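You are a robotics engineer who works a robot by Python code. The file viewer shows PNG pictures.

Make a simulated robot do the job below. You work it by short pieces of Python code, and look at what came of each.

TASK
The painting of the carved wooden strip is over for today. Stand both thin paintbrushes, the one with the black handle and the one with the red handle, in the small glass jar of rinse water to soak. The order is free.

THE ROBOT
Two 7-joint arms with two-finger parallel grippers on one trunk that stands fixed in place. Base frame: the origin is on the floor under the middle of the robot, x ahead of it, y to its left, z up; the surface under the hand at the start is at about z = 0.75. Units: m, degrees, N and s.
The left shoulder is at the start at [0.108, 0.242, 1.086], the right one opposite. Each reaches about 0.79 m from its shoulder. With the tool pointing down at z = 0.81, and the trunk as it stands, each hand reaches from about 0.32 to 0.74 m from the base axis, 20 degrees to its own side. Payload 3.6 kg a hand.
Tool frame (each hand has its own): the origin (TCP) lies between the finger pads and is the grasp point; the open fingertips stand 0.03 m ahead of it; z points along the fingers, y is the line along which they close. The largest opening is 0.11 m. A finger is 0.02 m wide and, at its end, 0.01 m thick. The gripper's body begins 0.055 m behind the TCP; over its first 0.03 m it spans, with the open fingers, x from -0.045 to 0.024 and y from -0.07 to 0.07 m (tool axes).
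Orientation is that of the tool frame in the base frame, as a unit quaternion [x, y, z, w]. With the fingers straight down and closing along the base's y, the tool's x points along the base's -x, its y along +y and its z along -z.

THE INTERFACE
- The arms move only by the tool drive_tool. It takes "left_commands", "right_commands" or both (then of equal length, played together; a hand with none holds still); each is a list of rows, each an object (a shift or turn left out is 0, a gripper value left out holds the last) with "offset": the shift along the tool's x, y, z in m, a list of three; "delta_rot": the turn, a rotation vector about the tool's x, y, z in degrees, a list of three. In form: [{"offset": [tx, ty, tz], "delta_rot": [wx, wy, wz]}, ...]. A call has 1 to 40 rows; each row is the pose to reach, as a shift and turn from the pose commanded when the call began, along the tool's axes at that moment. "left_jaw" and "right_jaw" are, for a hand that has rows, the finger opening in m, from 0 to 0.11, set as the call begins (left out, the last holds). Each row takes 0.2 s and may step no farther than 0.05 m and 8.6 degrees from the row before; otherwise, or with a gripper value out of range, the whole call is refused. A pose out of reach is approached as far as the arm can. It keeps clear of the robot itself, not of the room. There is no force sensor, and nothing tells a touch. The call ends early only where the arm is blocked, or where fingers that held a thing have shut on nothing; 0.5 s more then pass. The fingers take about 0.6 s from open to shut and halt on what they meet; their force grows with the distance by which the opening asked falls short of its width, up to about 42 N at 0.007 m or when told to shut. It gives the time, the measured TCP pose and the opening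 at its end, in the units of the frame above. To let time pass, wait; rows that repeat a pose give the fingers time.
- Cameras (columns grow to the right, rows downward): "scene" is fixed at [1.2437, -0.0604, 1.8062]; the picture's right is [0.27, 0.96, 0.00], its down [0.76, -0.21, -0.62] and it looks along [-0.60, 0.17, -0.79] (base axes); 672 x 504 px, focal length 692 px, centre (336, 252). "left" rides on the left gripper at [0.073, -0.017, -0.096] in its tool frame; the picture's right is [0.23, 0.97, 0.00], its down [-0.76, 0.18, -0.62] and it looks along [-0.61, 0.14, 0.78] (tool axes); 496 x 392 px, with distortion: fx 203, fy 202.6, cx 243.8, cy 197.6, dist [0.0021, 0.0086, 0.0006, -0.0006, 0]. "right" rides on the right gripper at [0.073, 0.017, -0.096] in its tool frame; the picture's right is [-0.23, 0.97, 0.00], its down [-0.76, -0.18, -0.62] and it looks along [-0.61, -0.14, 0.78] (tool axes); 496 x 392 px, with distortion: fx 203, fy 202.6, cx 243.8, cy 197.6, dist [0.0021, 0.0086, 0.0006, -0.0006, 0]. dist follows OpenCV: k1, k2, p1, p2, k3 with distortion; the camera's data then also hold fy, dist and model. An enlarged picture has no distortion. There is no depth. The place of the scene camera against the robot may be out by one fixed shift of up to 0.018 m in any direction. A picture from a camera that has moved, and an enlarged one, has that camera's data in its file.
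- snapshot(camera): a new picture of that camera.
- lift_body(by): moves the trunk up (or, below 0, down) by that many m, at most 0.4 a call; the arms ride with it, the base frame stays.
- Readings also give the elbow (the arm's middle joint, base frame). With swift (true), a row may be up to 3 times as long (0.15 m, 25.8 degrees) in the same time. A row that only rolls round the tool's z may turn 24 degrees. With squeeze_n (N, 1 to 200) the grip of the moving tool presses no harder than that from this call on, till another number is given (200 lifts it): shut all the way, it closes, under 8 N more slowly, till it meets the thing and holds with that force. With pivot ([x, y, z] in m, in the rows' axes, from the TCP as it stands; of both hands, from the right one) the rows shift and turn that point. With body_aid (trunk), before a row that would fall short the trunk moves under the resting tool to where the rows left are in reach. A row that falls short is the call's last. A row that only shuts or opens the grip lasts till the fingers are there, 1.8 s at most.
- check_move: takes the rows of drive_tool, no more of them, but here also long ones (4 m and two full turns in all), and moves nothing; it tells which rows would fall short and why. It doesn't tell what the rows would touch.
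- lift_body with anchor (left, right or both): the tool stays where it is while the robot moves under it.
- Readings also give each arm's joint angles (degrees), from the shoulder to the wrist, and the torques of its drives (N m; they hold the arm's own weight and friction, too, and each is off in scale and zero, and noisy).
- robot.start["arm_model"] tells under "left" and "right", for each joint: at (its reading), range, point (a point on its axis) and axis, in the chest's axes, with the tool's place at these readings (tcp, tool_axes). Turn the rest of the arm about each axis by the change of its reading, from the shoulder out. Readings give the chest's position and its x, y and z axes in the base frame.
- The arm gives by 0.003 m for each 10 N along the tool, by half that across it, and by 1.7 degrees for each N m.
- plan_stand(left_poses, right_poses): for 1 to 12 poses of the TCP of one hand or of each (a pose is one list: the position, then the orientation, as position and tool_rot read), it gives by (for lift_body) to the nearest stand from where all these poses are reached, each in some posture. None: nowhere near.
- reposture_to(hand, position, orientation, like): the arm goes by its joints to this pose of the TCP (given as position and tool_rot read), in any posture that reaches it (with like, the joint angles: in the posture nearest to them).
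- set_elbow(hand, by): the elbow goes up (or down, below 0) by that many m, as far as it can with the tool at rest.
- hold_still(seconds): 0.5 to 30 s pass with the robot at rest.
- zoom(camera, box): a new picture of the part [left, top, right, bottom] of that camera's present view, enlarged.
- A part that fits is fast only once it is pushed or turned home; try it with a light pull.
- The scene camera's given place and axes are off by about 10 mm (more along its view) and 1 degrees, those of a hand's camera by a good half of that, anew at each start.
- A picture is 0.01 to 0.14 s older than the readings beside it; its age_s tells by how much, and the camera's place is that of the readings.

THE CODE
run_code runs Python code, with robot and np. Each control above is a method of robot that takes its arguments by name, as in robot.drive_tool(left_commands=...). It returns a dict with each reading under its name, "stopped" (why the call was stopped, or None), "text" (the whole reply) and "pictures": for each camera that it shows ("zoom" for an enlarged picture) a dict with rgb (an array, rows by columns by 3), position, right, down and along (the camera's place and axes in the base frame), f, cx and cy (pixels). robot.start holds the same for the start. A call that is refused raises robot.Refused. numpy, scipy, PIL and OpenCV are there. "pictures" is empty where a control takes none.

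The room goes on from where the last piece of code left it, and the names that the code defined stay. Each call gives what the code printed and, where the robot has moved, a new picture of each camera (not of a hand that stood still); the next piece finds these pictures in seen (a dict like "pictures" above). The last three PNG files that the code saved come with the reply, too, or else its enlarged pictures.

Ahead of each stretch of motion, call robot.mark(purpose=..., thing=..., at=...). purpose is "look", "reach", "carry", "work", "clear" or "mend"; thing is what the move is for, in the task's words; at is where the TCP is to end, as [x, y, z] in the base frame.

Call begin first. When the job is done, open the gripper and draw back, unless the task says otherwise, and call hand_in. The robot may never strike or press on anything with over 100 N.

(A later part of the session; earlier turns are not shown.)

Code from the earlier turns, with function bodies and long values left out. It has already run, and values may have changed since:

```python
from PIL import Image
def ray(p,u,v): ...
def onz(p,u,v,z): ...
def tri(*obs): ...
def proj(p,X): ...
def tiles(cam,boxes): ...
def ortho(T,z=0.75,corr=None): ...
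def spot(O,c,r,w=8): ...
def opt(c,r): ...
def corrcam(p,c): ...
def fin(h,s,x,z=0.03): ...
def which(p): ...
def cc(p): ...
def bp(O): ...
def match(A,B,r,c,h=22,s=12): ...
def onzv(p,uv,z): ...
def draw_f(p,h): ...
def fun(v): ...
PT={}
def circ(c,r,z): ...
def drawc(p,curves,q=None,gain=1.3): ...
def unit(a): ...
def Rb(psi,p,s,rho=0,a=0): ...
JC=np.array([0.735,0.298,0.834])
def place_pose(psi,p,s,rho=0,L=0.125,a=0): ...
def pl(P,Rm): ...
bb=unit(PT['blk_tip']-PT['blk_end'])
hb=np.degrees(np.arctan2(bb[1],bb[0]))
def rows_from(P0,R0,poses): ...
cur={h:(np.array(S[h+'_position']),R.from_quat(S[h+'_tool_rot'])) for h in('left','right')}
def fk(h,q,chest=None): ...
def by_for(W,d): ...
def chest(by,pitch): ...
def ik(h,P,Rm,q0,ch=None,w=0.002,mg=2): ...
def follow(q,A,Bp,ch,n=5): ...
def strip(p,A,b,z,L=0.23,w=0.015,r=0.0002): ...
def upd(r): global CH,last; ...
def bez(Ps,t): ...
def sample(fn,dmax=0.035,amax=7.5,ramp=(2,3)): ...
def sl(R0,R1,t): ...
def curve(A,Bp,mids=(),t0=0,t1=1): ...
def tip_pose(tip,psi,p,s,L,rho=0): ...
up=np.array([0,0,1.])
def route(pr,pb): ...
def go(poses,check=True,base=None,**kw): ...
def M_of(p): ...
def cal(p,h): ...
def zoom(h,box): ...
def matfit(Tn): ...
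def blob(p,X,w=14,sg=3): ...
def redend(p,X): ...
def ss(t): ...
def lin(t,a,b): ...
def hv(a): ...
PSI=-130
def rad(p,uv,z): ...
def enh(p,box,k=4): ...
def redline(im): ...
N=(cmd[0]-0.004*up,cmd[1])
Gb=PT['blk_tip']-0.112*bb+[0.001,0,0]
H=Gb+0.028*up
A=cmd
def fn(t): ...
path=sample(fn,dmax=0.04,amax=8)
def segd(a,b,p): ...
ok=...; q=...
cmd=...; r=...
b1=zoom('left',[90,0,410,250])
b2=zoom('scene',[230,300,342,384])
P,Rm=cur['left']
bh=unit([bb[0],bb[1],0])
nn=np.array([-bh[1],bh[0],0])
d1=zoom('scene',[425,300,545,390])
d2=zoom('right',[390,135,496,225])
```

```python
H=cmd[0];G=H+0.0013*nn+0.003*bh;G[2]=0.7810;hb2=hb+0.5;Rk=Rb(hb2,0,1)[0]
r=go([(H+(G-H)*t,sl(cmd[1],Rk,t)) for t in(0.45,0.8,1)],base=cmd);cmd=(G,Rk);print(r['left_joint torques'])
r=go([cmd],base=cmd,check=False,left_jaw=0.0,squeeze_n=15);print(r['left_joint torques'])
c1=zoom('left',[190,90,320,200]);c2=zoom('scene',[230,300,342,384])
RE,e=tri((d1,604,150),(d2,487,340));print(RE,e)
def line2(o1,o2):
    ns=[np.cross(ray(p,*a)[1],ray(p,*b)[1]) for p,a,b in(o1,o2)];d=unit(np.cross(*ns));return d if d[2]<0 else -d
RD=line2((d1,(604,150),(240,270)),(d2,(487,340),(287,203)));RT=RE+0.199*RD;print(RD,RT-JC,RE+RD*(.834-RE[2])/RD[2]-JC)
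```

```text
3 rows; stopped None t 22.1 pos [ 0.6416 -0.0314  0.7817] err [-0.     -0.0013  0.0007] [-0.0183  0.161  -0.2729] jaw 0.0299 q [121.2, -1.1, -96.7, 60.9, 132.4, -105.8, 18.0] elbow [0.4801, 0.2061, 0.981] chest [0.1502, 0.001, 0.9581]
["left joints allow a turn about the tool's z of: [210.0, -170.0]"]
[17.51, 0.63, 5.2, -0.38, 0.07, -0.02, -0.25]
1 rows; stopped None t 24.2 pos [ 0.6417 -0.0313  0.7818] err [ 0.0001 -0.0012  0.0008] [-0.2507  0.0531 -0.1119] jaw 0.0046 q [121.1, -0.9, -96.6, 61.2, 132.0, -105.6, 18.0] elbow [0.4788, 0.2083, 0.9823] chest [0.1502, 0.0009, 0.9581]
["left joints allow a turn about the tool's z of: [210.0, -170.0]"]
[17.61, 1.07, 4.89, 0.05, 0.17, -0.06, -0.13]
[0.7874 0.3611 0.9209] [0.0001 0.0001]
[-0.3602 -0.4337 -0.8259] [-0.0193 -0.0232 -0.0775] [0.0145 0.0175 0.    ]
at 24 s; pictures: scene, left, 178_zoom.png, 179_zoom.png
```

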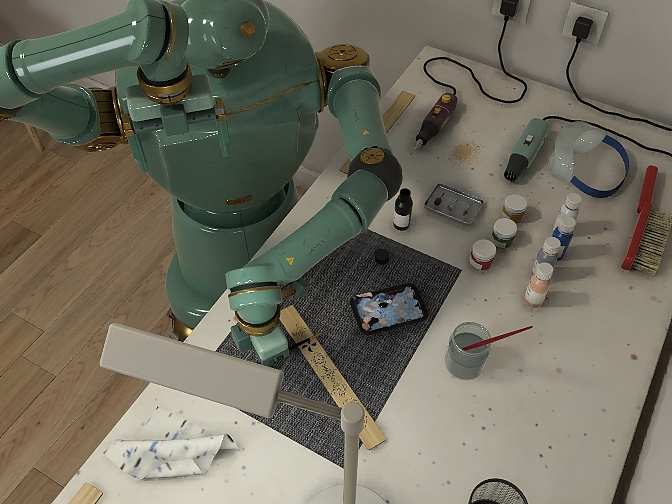

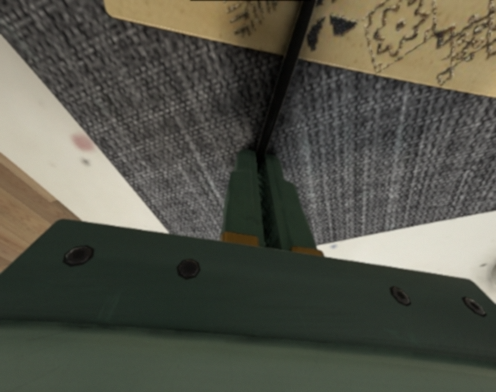

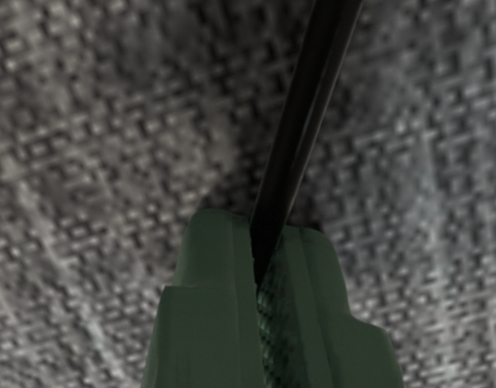

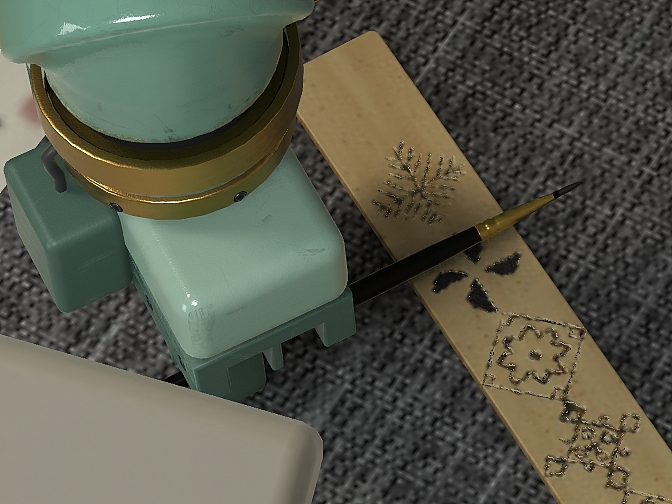

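```python
ref_blk=seen['left']['rgb'].copy()
def chord(psi,d,rt=0.028,rr=0.022):
    o=JC+d*hv(psi+90);t=o+np.sqrt(rt**2-d*d)*hv(psi);t[2]=0.757;c=o-np.sqrt(rr**2-d*d)*hv(psi);return t,c,unit(t-c)
tipk=np.array([.1245,0,.022]);redpts=RE+np.outer(np.linspace(0,.199,60),RD)
def boxd(P,Rm,pts_,lo,hi):
    l=Rm.inv().apply(pts_-P);return np.linalg.norm(np.maximum(0,np.maximum(np.array(lo)-l,l-np.array(hi))),axis=1).min()
def clr(P,Rm,pts_): return np.array([boxd(P,Rm,pts_,[-.045,-.08,-.15],[.03,.08,-.055]),boxd(P,Rm,pts_,[-.01,-.03,-.055],[.01,.03,.03]),boxd(P,Rm,pts_,[0.02,-.05,-.14],[.105,.02,-.07])])
for psi in(145,155,165):
    for d in(.012,.014,.016):
        t,c,b=chord(psi,d);p=np.degrees(np.arcsin(-b[2]));Rm=Rb(psi,p+2.3,1)[0];P=t-Rm.apply(tipk)
        print(psi,d,'pitch',round(p,1),'axis gap',round(abs((t-RT)@unit(np.cross(b,RD))),4),'hand-red',clr(P,Rm,redpts),'hand-rim',clr(P,Rm,circ(JC,.031,.835)))
PSI=155;Tend,Cr,bk=chord(PSI,.015);PK=np.degrees(np.arcsin(-bk[2]))+2.3
Th=JC+0.009*hv(PSI+90)-0.014*hv(PSI)+0.02*up;Re=Rb(PSI,PK,1)[0];E=(Th-Re.apply(tipk),Re)
def fn(t):
    u=lin(t,0.10,0.95)
    return bez([G,G+0.13*up,E[0]+[-0.03,-0.12,0.015],E[0]],t),Rb(hb2+(PSI-hb2)*u,PK*u**1.2,1)[0]
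path=sample(fn,dmax=0.037,amax=7.5)
q=np.array(last['left_joint angles'])
for P,Rm in path+[(Tend-Re.apply(tipk),Re)]:
    q,e=ik('left',P,Rm,q,w=0.02);Jp=fk('left',q)[2]
    print('tip',P+Rm.apply(tipk),'wrist',Jp[5],'elbow',Jp[3],round(segd(Jp[3],Jp[5],np.array([.478,-.025,1.09])),3),q.round(),round(e,1))
print(robot.check_move(left_commands=rows_from(*cmd,path+[(Tend-Re.apply(tipk),Re)]))['text'])
```

```text
145 0.012 pitch 60.4 axis gap 0.0069 hand-red [0.0332 0.0239 0.0771] hand-rim [0.0456 0.0204 0.0512]
145 0.014 pitch 61.8 axis gap 0.008 hand-red [0.0369 0.0254 0.0796] hand-rim [0.0459 0.0216 0.0519]
145 0.016 pitch 63.7 axis gap 0.009 hand-red [0.0414 0.0271 0.0825] hand-rim [0.0463 0.0233 0.0529]
155 0.012 pitch 60.4 axis gap 0.0059 hand-red [0.0443 0.0213 0.0825] hand-rim [0.0456 0.0204 0.0512]
155 0.014 pitch 61.8 axis gap 0.0067 hand-red [0.0479 0.023  0.0849] hand-rim [0.0459 0.0216 0.0519]
155 0.016 pitch 63.7 axis gap 0.0075 hand-red [0.0526 0.0248 0.0877] hand-rim [0.0463 0.0233 0.053 ]
165 0.012 pitch 60.4 axis gap 0.0048 hand-red [0.0553 0.018  0.0872] hand-rim [0.0456 0.0204 0.0512]
165 0.014 pitch 61.8 axis gap 0.0054 hand-red [0.0589 0.0198 0.0893] hand-rim [0.0459 0.0216 0.0519]
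165 0.016 pitch 63.7 axis gap 0.0058 hand-red [0.0636 0.0217 0.0917] hand-rim [0.0463 0.0233 0.0529]
tip [0.614  0.0917 0.7706] wrist [ 0.6419 -0.0295  0.9826] elbow [0.4771 0.2084 0.9871] 0.169 [ 122.   -1.  -96.   61.  134. -107.   18.] 0.0
tip [0.6161 0.0956 0.7934] wrist [ 0.6441 -0.0257  1.0054] elbow [0.4754 0.2095 0.9998] 0.16 [ 124.   -1.  -96.   60.  136. -109.   18.] 0.0
tip [0.6129 0.103  0.816 ] wrist [ 0.6467 -0.0016  1.0359] elbow [0.474  0.2298 1.0155] 0.161 [ 127.    3.  -94.   62.  138. -108.   21.] 0.0
tip [0.613  0.1129 0.8311] wrist [0.6481 0.0297 1.0598] elbow [0.4716 0.2566 1.0254] 0.172 [ 129.    8.  -92.   65.  137. -105.   24.] 0.0
tip [0.6165 0.1248 0.8424] wrist [0.6484 0.0638 1.0784] elbow [0.4675 0.2848 1.0312] 0.189 [ 130.   13.  -90.   69.  136. -101.   25.] 0.0
tip [0.623  0.1382 0.8508] wrist [0.6476 0.099  1.0923] elbow [0.4616 0.3128 1.0334] 0.209 [130.  18. -89.  72. 133. -97.  26.] 0.0
tip [0.6321 0.1526 0.857 ] wrist [0.6457 0.1342 1.1018] elbow [0.454  0.3398 1.0324] 0.232 [130.  23. -87.  75. 130. -93.  27.] 0.0
tip [0.6434 0.1678 0.8611] wrist [0.6427 0.1687 1.107 ] elbow [0.4451 0.3653 1.0288] 0.255 [130.  28. -85.  77. 126. -88.  27.] 0.0
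tip [0.6566 0.1835 0.8635] wrist [0.6387 0.2015 1.1081] elbow [0.4351 0.3889 1.023 ] 0.278 [129.  33. -84.  80. 121. -83.  28.] 0.0
tip [0.6715 0.1997 0.8644] wrist [0.634  0.2321 1.1052] elbow [0.4243 0.4103 1.0154] 0.301 [128.  38. -82.  82. 116. -77.  28.] 0.0
tip [0.6876 0.2161 0.8639] wrist [0.6288 0.2601 1.0986] elbow [0.4128 0.4295 1.0064] 0.323 [126.  42. -81.  84. 111. -71.  28.] 0.0
tip [0.7046 0.2328 0.8622] wrist [0.6232 0.2851 1.0882] elbow [0.4011 0.4465 0.9965] 0.342 [125.  46. -79.  86. 104. -65.  28.] 0.0
tip [0.7222 0.2495 0.8593] wrist [0.6176 0.3069 1.0743] elbow [0.3892 0.4613 0.9859] 0.36 [122.  50. -78.  88.  97. -57.  30.] 0.0
tip [0.7354 0.2621 0.8564] wrist [0.6135 0.3211 1.0616] elbow [0.3805 0.4709 0.9775] 0.373 [120.  52. -78.  90.  91. -52.  32.] 0.0
tip [0.7417 0.2755 0.8549] wrist [0.6152 0.3346 1.0573] elbow [0.3763 0.4752 0.9741] 0.386 [119.  53. -77.  89.  90. -50.  29.] 0.0
tip [0.7439 0.2839 0.854 ] wrist [0.6174 0.3429 1.0564] elbow [0.3746 0.4767 0.9729] 0.395 [119.  54. -77.  88.  92. -50.  27.] 0.0
tip [0.7072 0.2944 0.757 ] wrist [0.5808 0.3534 0.9594] elbow [0.3362 0.5062 0.9338] 0.413 [107.  63. -78. 101.  76. -38.  34.] 0.0
every row is in reach
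at 24 s; pictures: scene
```

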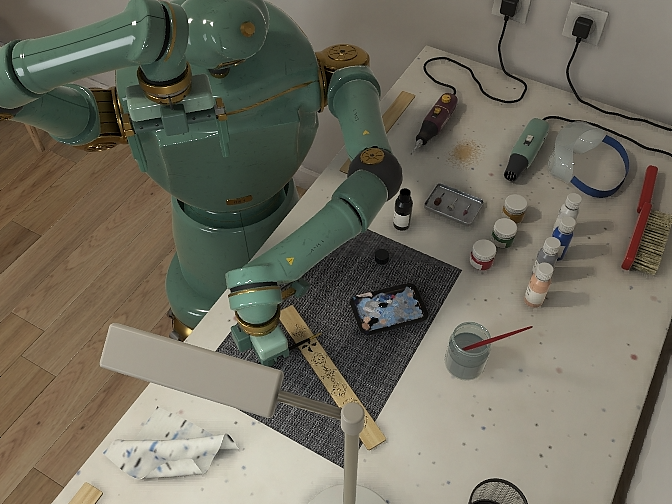

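```python
PSI=145;Tend,Cr,bk=chord(PSI,.014);PK=np.degrees(np.arcsin(-bk[2]))+2.3
Th=JC+0.012*hv(PSI+90)-0.016*hv(PSI)+0.02*up;Re=Rb(PSI,PK,1)[0];E=(Th-Re.apply(tipk),Re)
def fn(t):
    u=lin(t,0.10,0.98)
    return bez([G,G+0.12*up,E[0]+[-0.04,-0.11,0.012],E[0]],t),Rb(hb2+(PSI-hb2)*u,PK*u**1.2,1)[0]
path=sample(fn,dmax=0.037,amax=7.5)
print(np.array([P+Rm.apply(tipk) for P,Rm in path[-6:]]),np.min([clr(P,Rm,redpts) for P,Rm in path]))
assert min((P+Rm.apply(tipk))[2] for P,Rm in path[-6:])>0.85
robot.mark(purpose='carry',thing='thin paintbrush with the black handle',at=(Tend-Re.apply(tipk)).tolist())
r=go(path,base=cmd)
if r: cmd=path[-1]
d1=zoom('scene',[425,300,537,384]);d2=zoom('right',[390,135,490,215]);d3=zoom('left',[200,0,400,160])
```

```text
[[0.681  0.2194 0.8641]
 [0.6978 0.2364 0.863 ]
 [0.7154 0.2527 0.8603]
 [0.729  0.2643 0.8573]
 [0.738  0.2717 0.8548]
 [0.7412 0.279  0.854 ]] 0.05674424016681356
15 rows; stopped None t 28.3 pos [0.7712 0.2587 0.9752] err [ 0.0017 -0.0005 -0.0004] [0.0273 0.3558 0.231 ] jaw 0.0047 q [113.4, 51.6, -68.2, 83.2, 106.4, -54.8, 9.0] elbow [0.3804, 0.4741, 0.9599] chest [0.149, 0.0006, 0.961]
["left joints allow a turn about the tool's z of: [180.0, -170.0]"]
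at 28 s; pictures: scene, left, 185_zoom.png, 186_zoom.png, 187_zoom.png
```

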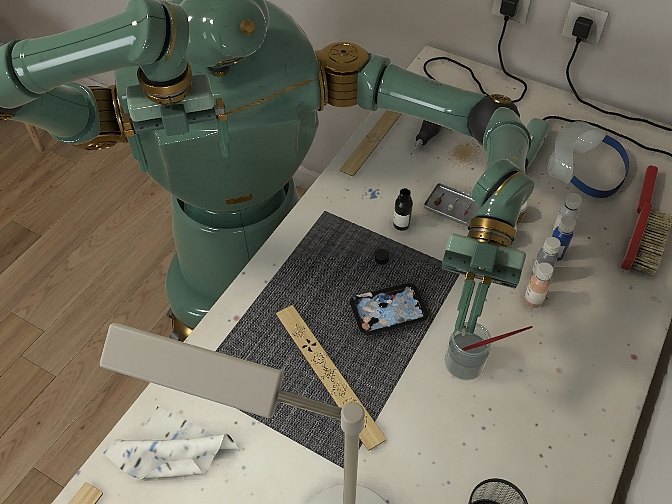

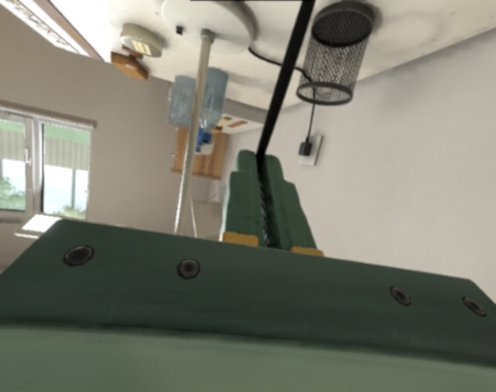

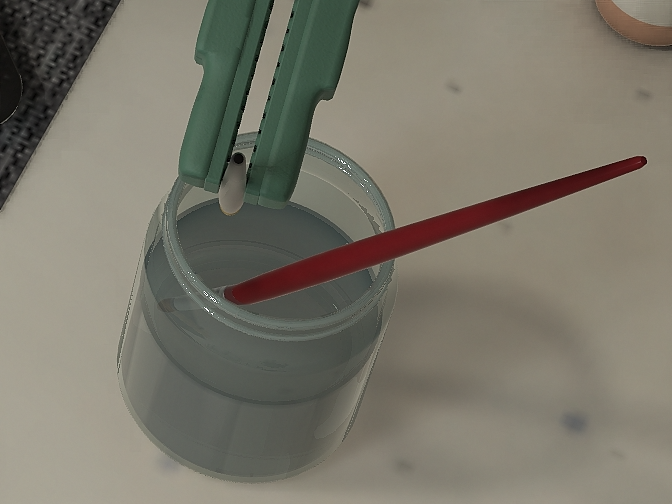

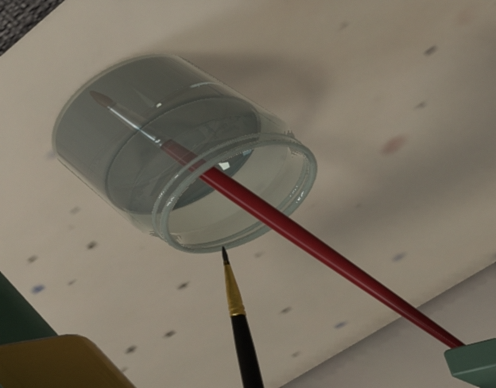

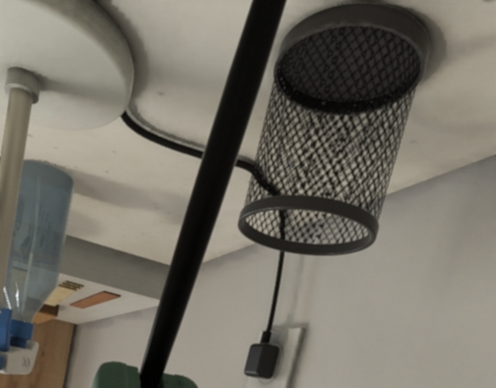

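```python
P,Rm=cur['left'];t0=P+Rm.apply(tipk);print(t0,proj(d1,t0),proj(d2,t0),'grip',proj(d1,P+Rm.apply([0,0,.027])),'end',proj(d1,P+Rm.apply([-.06,0,.0295])))
T,e=tri((d1,228,210),(d2,223,245));F,e2=tri((d1,229.5,205),(d2,237,314));print(T,e,Rm.inv().apply(T-P),F,e2,Rm.inv().apply(F-P))
print('red check',proj(d2,RT),proj(d2,RE+.05*RD))
Image.fromarray(enh(d1,(190,130,290,240),7)).save('a.png')
Image.fromarray(drawc(d2,[circ(JC,.028,.834),circ(JC,.032,.754),[Tend,Cr]],d2,1.6)).resize((992,776),Image.LANCZOS).save('b.png')
```

```text
[0.7426 0.2793 0.8538] [236.3455 226.9367] [219.057  241.7482] grip [243.6123 190.2241] end [247.6804 169.514 ]
[0.74   0.277  0.8591] [0.0002 0.0002] [ 0.1201 -0.0034  0.019 ] [0.7541 0.2674 0.8884] [0.0001 0.0001] [ 0.0863 -0.003   0.0213]
red check [90.1417 92.0392] [390.6036 297.9825]
at 28 s; pictures: a.png, b.png
```

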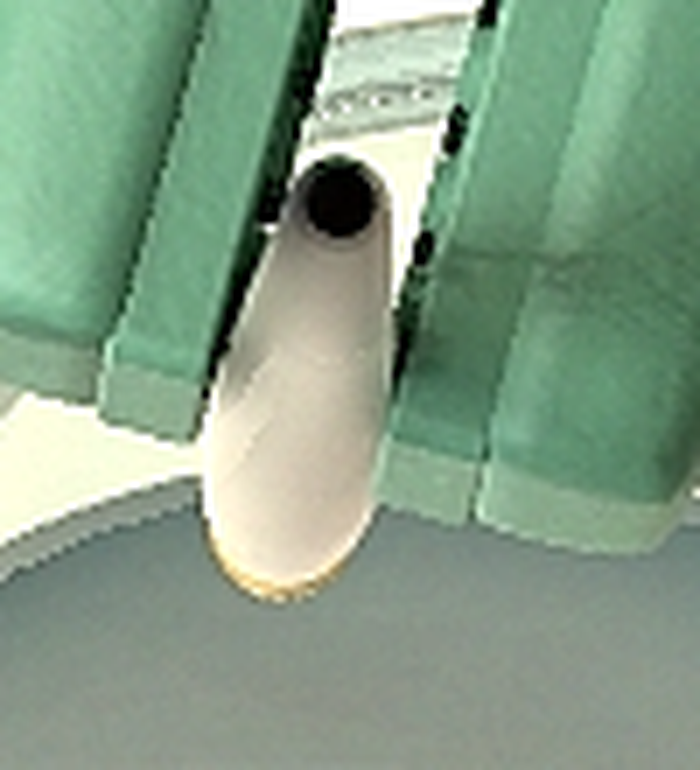

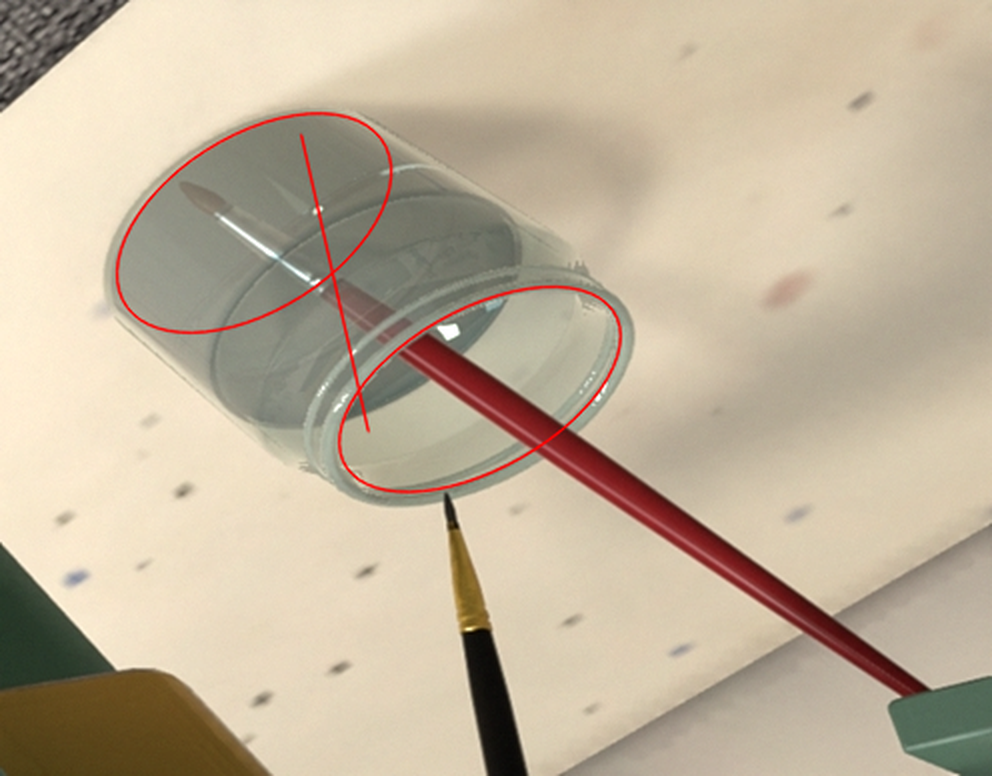

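```python
T,e=tri((d1,229.2,214.5),(d2,223.5,245));print(T,e)
tipm=Rm.inv().apply(T-P)
tipc=cmd[1].inv().apply(T-cmd[0]);Te=Tend.copy();Te[2]=0.7575;Te[0]+=0.0007
Rf=cmd[1]
path=sample(lambda t:(T+(Te-T)*t-Rf.apply(tipc),Rf),dmax=0.022,ramp=(1,4))
r=go(path,base=cmd)
if r: cmd=path[-1]
P,Rm=cur['left'];print('tip',P+Rm.apply(tipm),P+Rm.apply(tipm)-JC,r['left_joint torques'])
d1=zoom('scene',[425,300,537,384]);d2=zoom('right',[390,135,490,215])
```

```text
[0.7407 0.2774 0.8583] [0.0002 0.0002]
8 rows; stopped None t 30.4 pos [0.737  0.2813 0.8746] err [ 0.0004 -0.0009 -0.0002] [0.0273 0.3558 0.231 ] jaw 0.0047 q [101.4, 61.7, -70.8, 94.6, 100.4, -39.9, 3.7] elbow [0.3366, 0.5039, 0.9221] chest [0.1499, -0.0002, 0.9591]
["left joints allow a turn about the tool's z of: [170.0, -170.0]"]
tip [0.7065 0.3    0.7577] [-0.0285  0.002  -0.0763] [14.07, 2.5, 7.39, 1.99, 0.05, 0.85, -0.09]
at 30 s; pictures: scene, left, 191_zoom.png, 192_zoom.png
```

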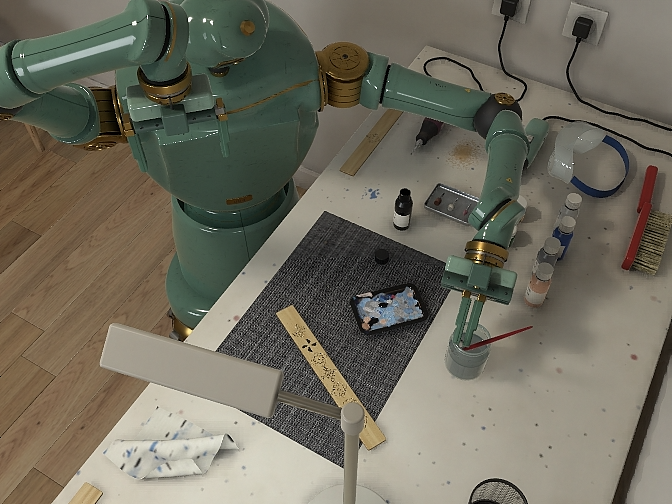

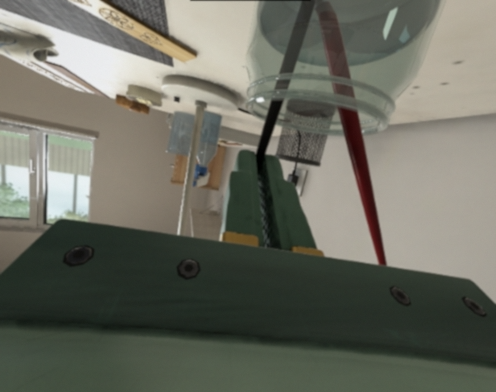

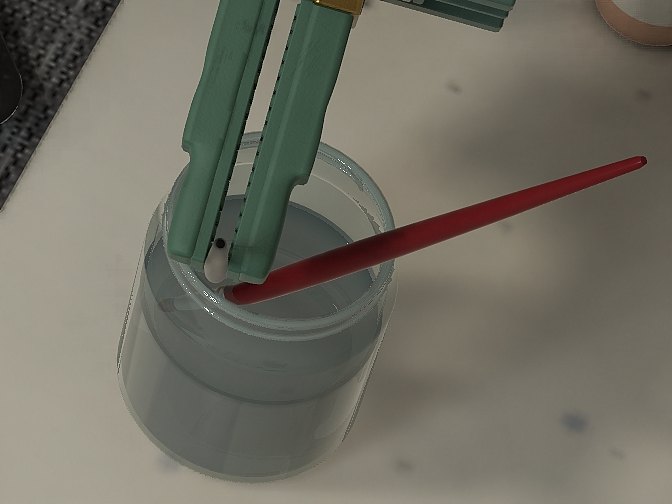

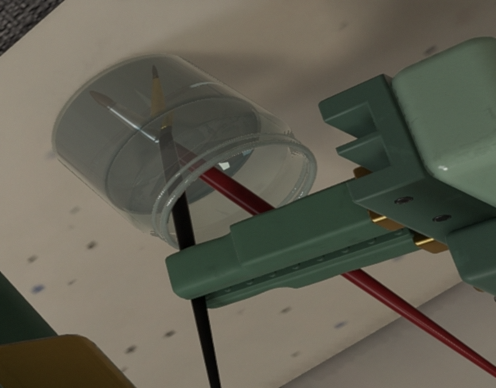

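```python
A=cmd;Eend=A[0]+A[1].apply([0,0,-.10])+0.06*up
robot.mark(purpose='clear',thing='thin paintbrush with the black handle',at=Eend.tolist())
r=go([cmd],base=cmd,check=False,left_jaw=0.03)
d1=zoom('scene',[425,300,537,384]);d2=zoom('right',[390,135,496,225])
```

```text
1 rows; stopped None t 30.9 pos [0.7375 0.2818 0.8745] err [ 0.0009 -0.0004 -0.0003] [0.1199 0.3265 0.1729] jaw 0.0294 q [101.4, 61.6, -70.7, 94.3, 100.6, -39.9, 3.5] elbow [0.3389, 0.504, 0.9226] chest [0.1499, -0.0002, 0.9591]
["left joints allow a turn about the tool's z of: [170.0, -170.0]"]
at 31 s; pictures: scene, left, 195_zoom.png, 196_zoom.png
```

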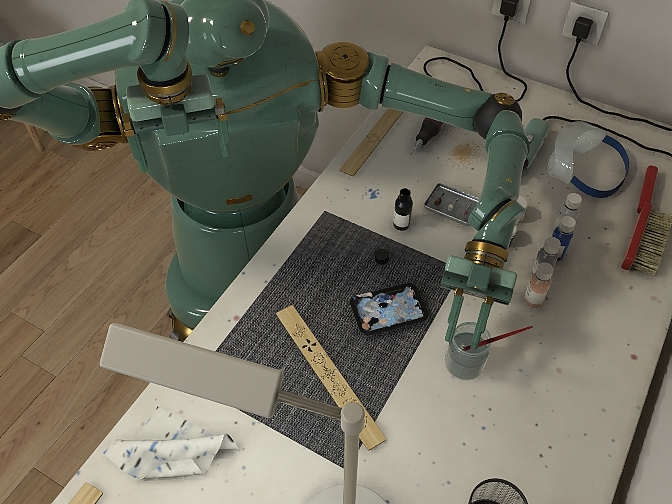

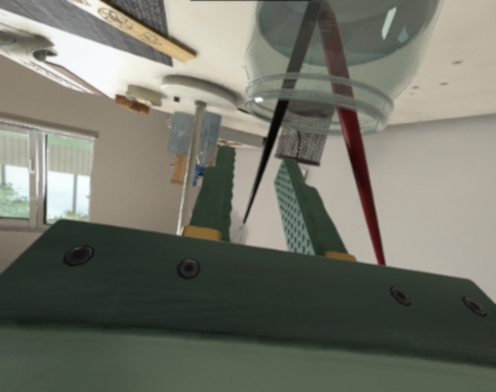

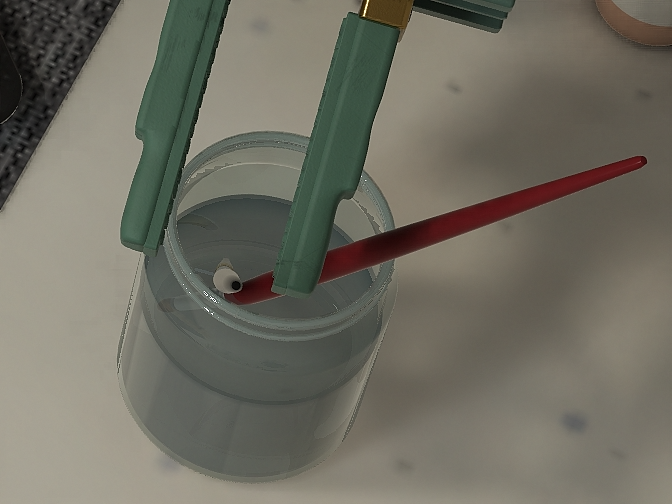

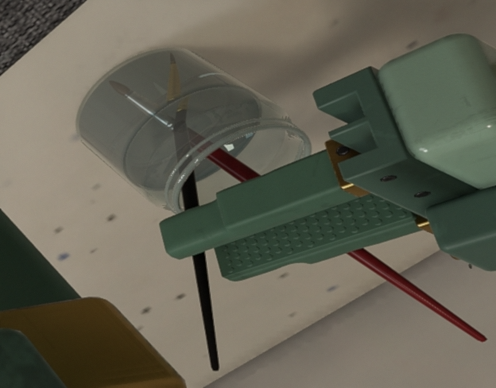

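```python
Eend=A[0]+A[1].apply([0,0,-.13])+0.06*up
robot.mark(purpose='clear',thing='thin paintbrush with the black handle',at=Eend.tolist())
path=sample(curve(A,(Eend,A[1]),[A[0]+A[1].apply([0,0,-.08])]),dmax=0.035)
print(np.min([clr(P,Rm,redpts) for P,Rm in path],0))
r=go(path,base=cmd)
if r: cmd=path[-1]
d1=zoom('scene',[425,300,537,384]);d2=zoom('right',[390,135,496,225]);d3=zoom('scene',[200,150,672,504])
```

```text
[0.044  0.022  0.0865]
8 rows; stopped None t 33.1 pos [0.6399 0.3502 0.9899] err [-0.0008  0.0009 -0.0016] [-0.06    0.2448  0.1566] jaw 0.0294 q [109.7, 79.1, -61.3, 105.3, 120.6, -58.5, 6.1] elbow [0.2511, 0.5412, 0.9602] chest [0.1499, -0.0001, 0.9591]
["left joints allow a turn about the tool's z of: [180.0, -170.0]"]
at 33 s; pictures: scene, left, 200_zoom.png, 201_zoom.png, 202_zoom.png
```

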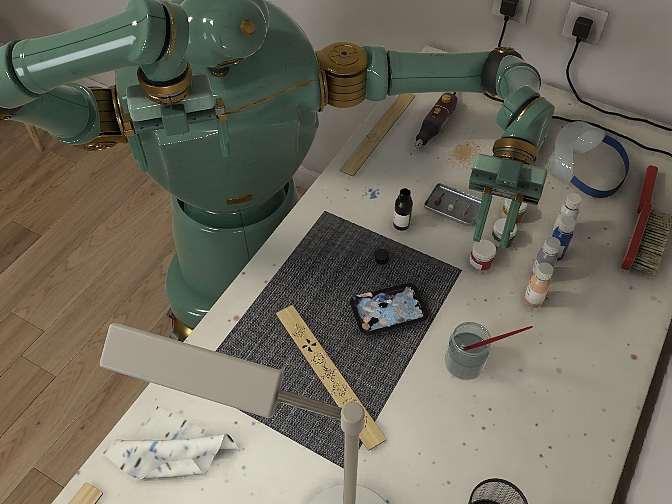

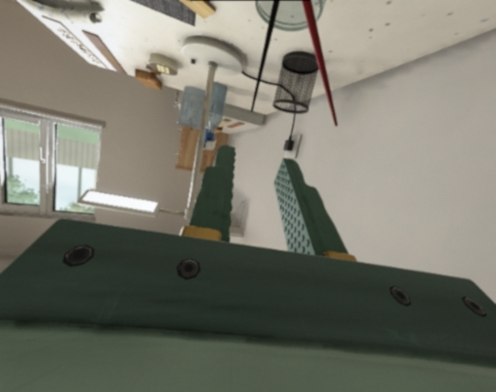

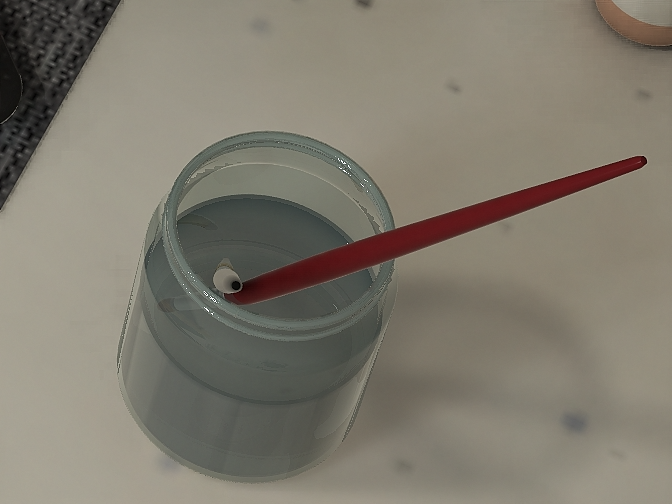

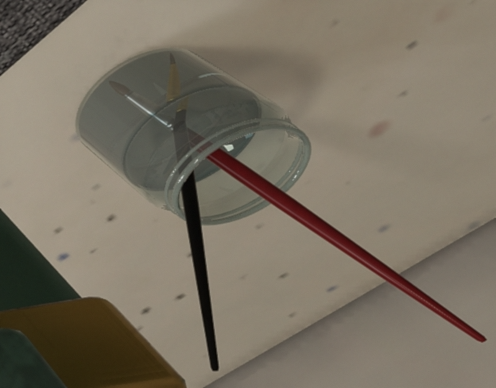

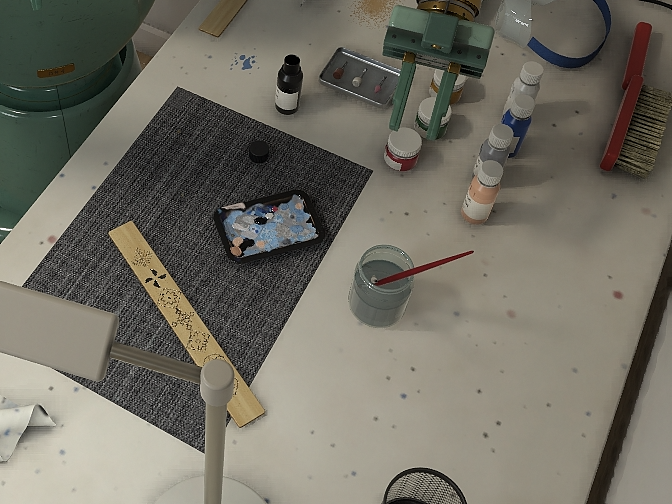

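```python
a=robot.start['pictures']['scene']['rgb'].astype(float);b=robot.snapshot(camera='scene')['pictures']['scene']['rgb'].astype(float)
Image.fromarray(np.hstack([(a+b)/2,np.clip(np.abs(a-b)*3,0,255)]).astype(np.uint8)).save('d.png')
```

```text
at 33 s; pictures: d.png
```

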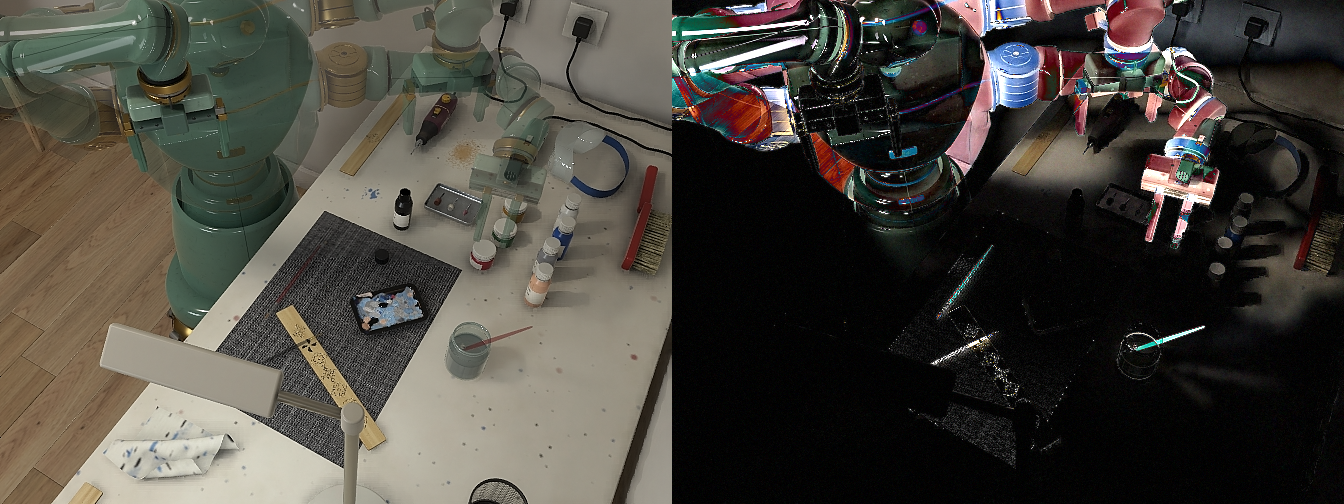

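Request:
hand_in()

```text
Handed in.
```

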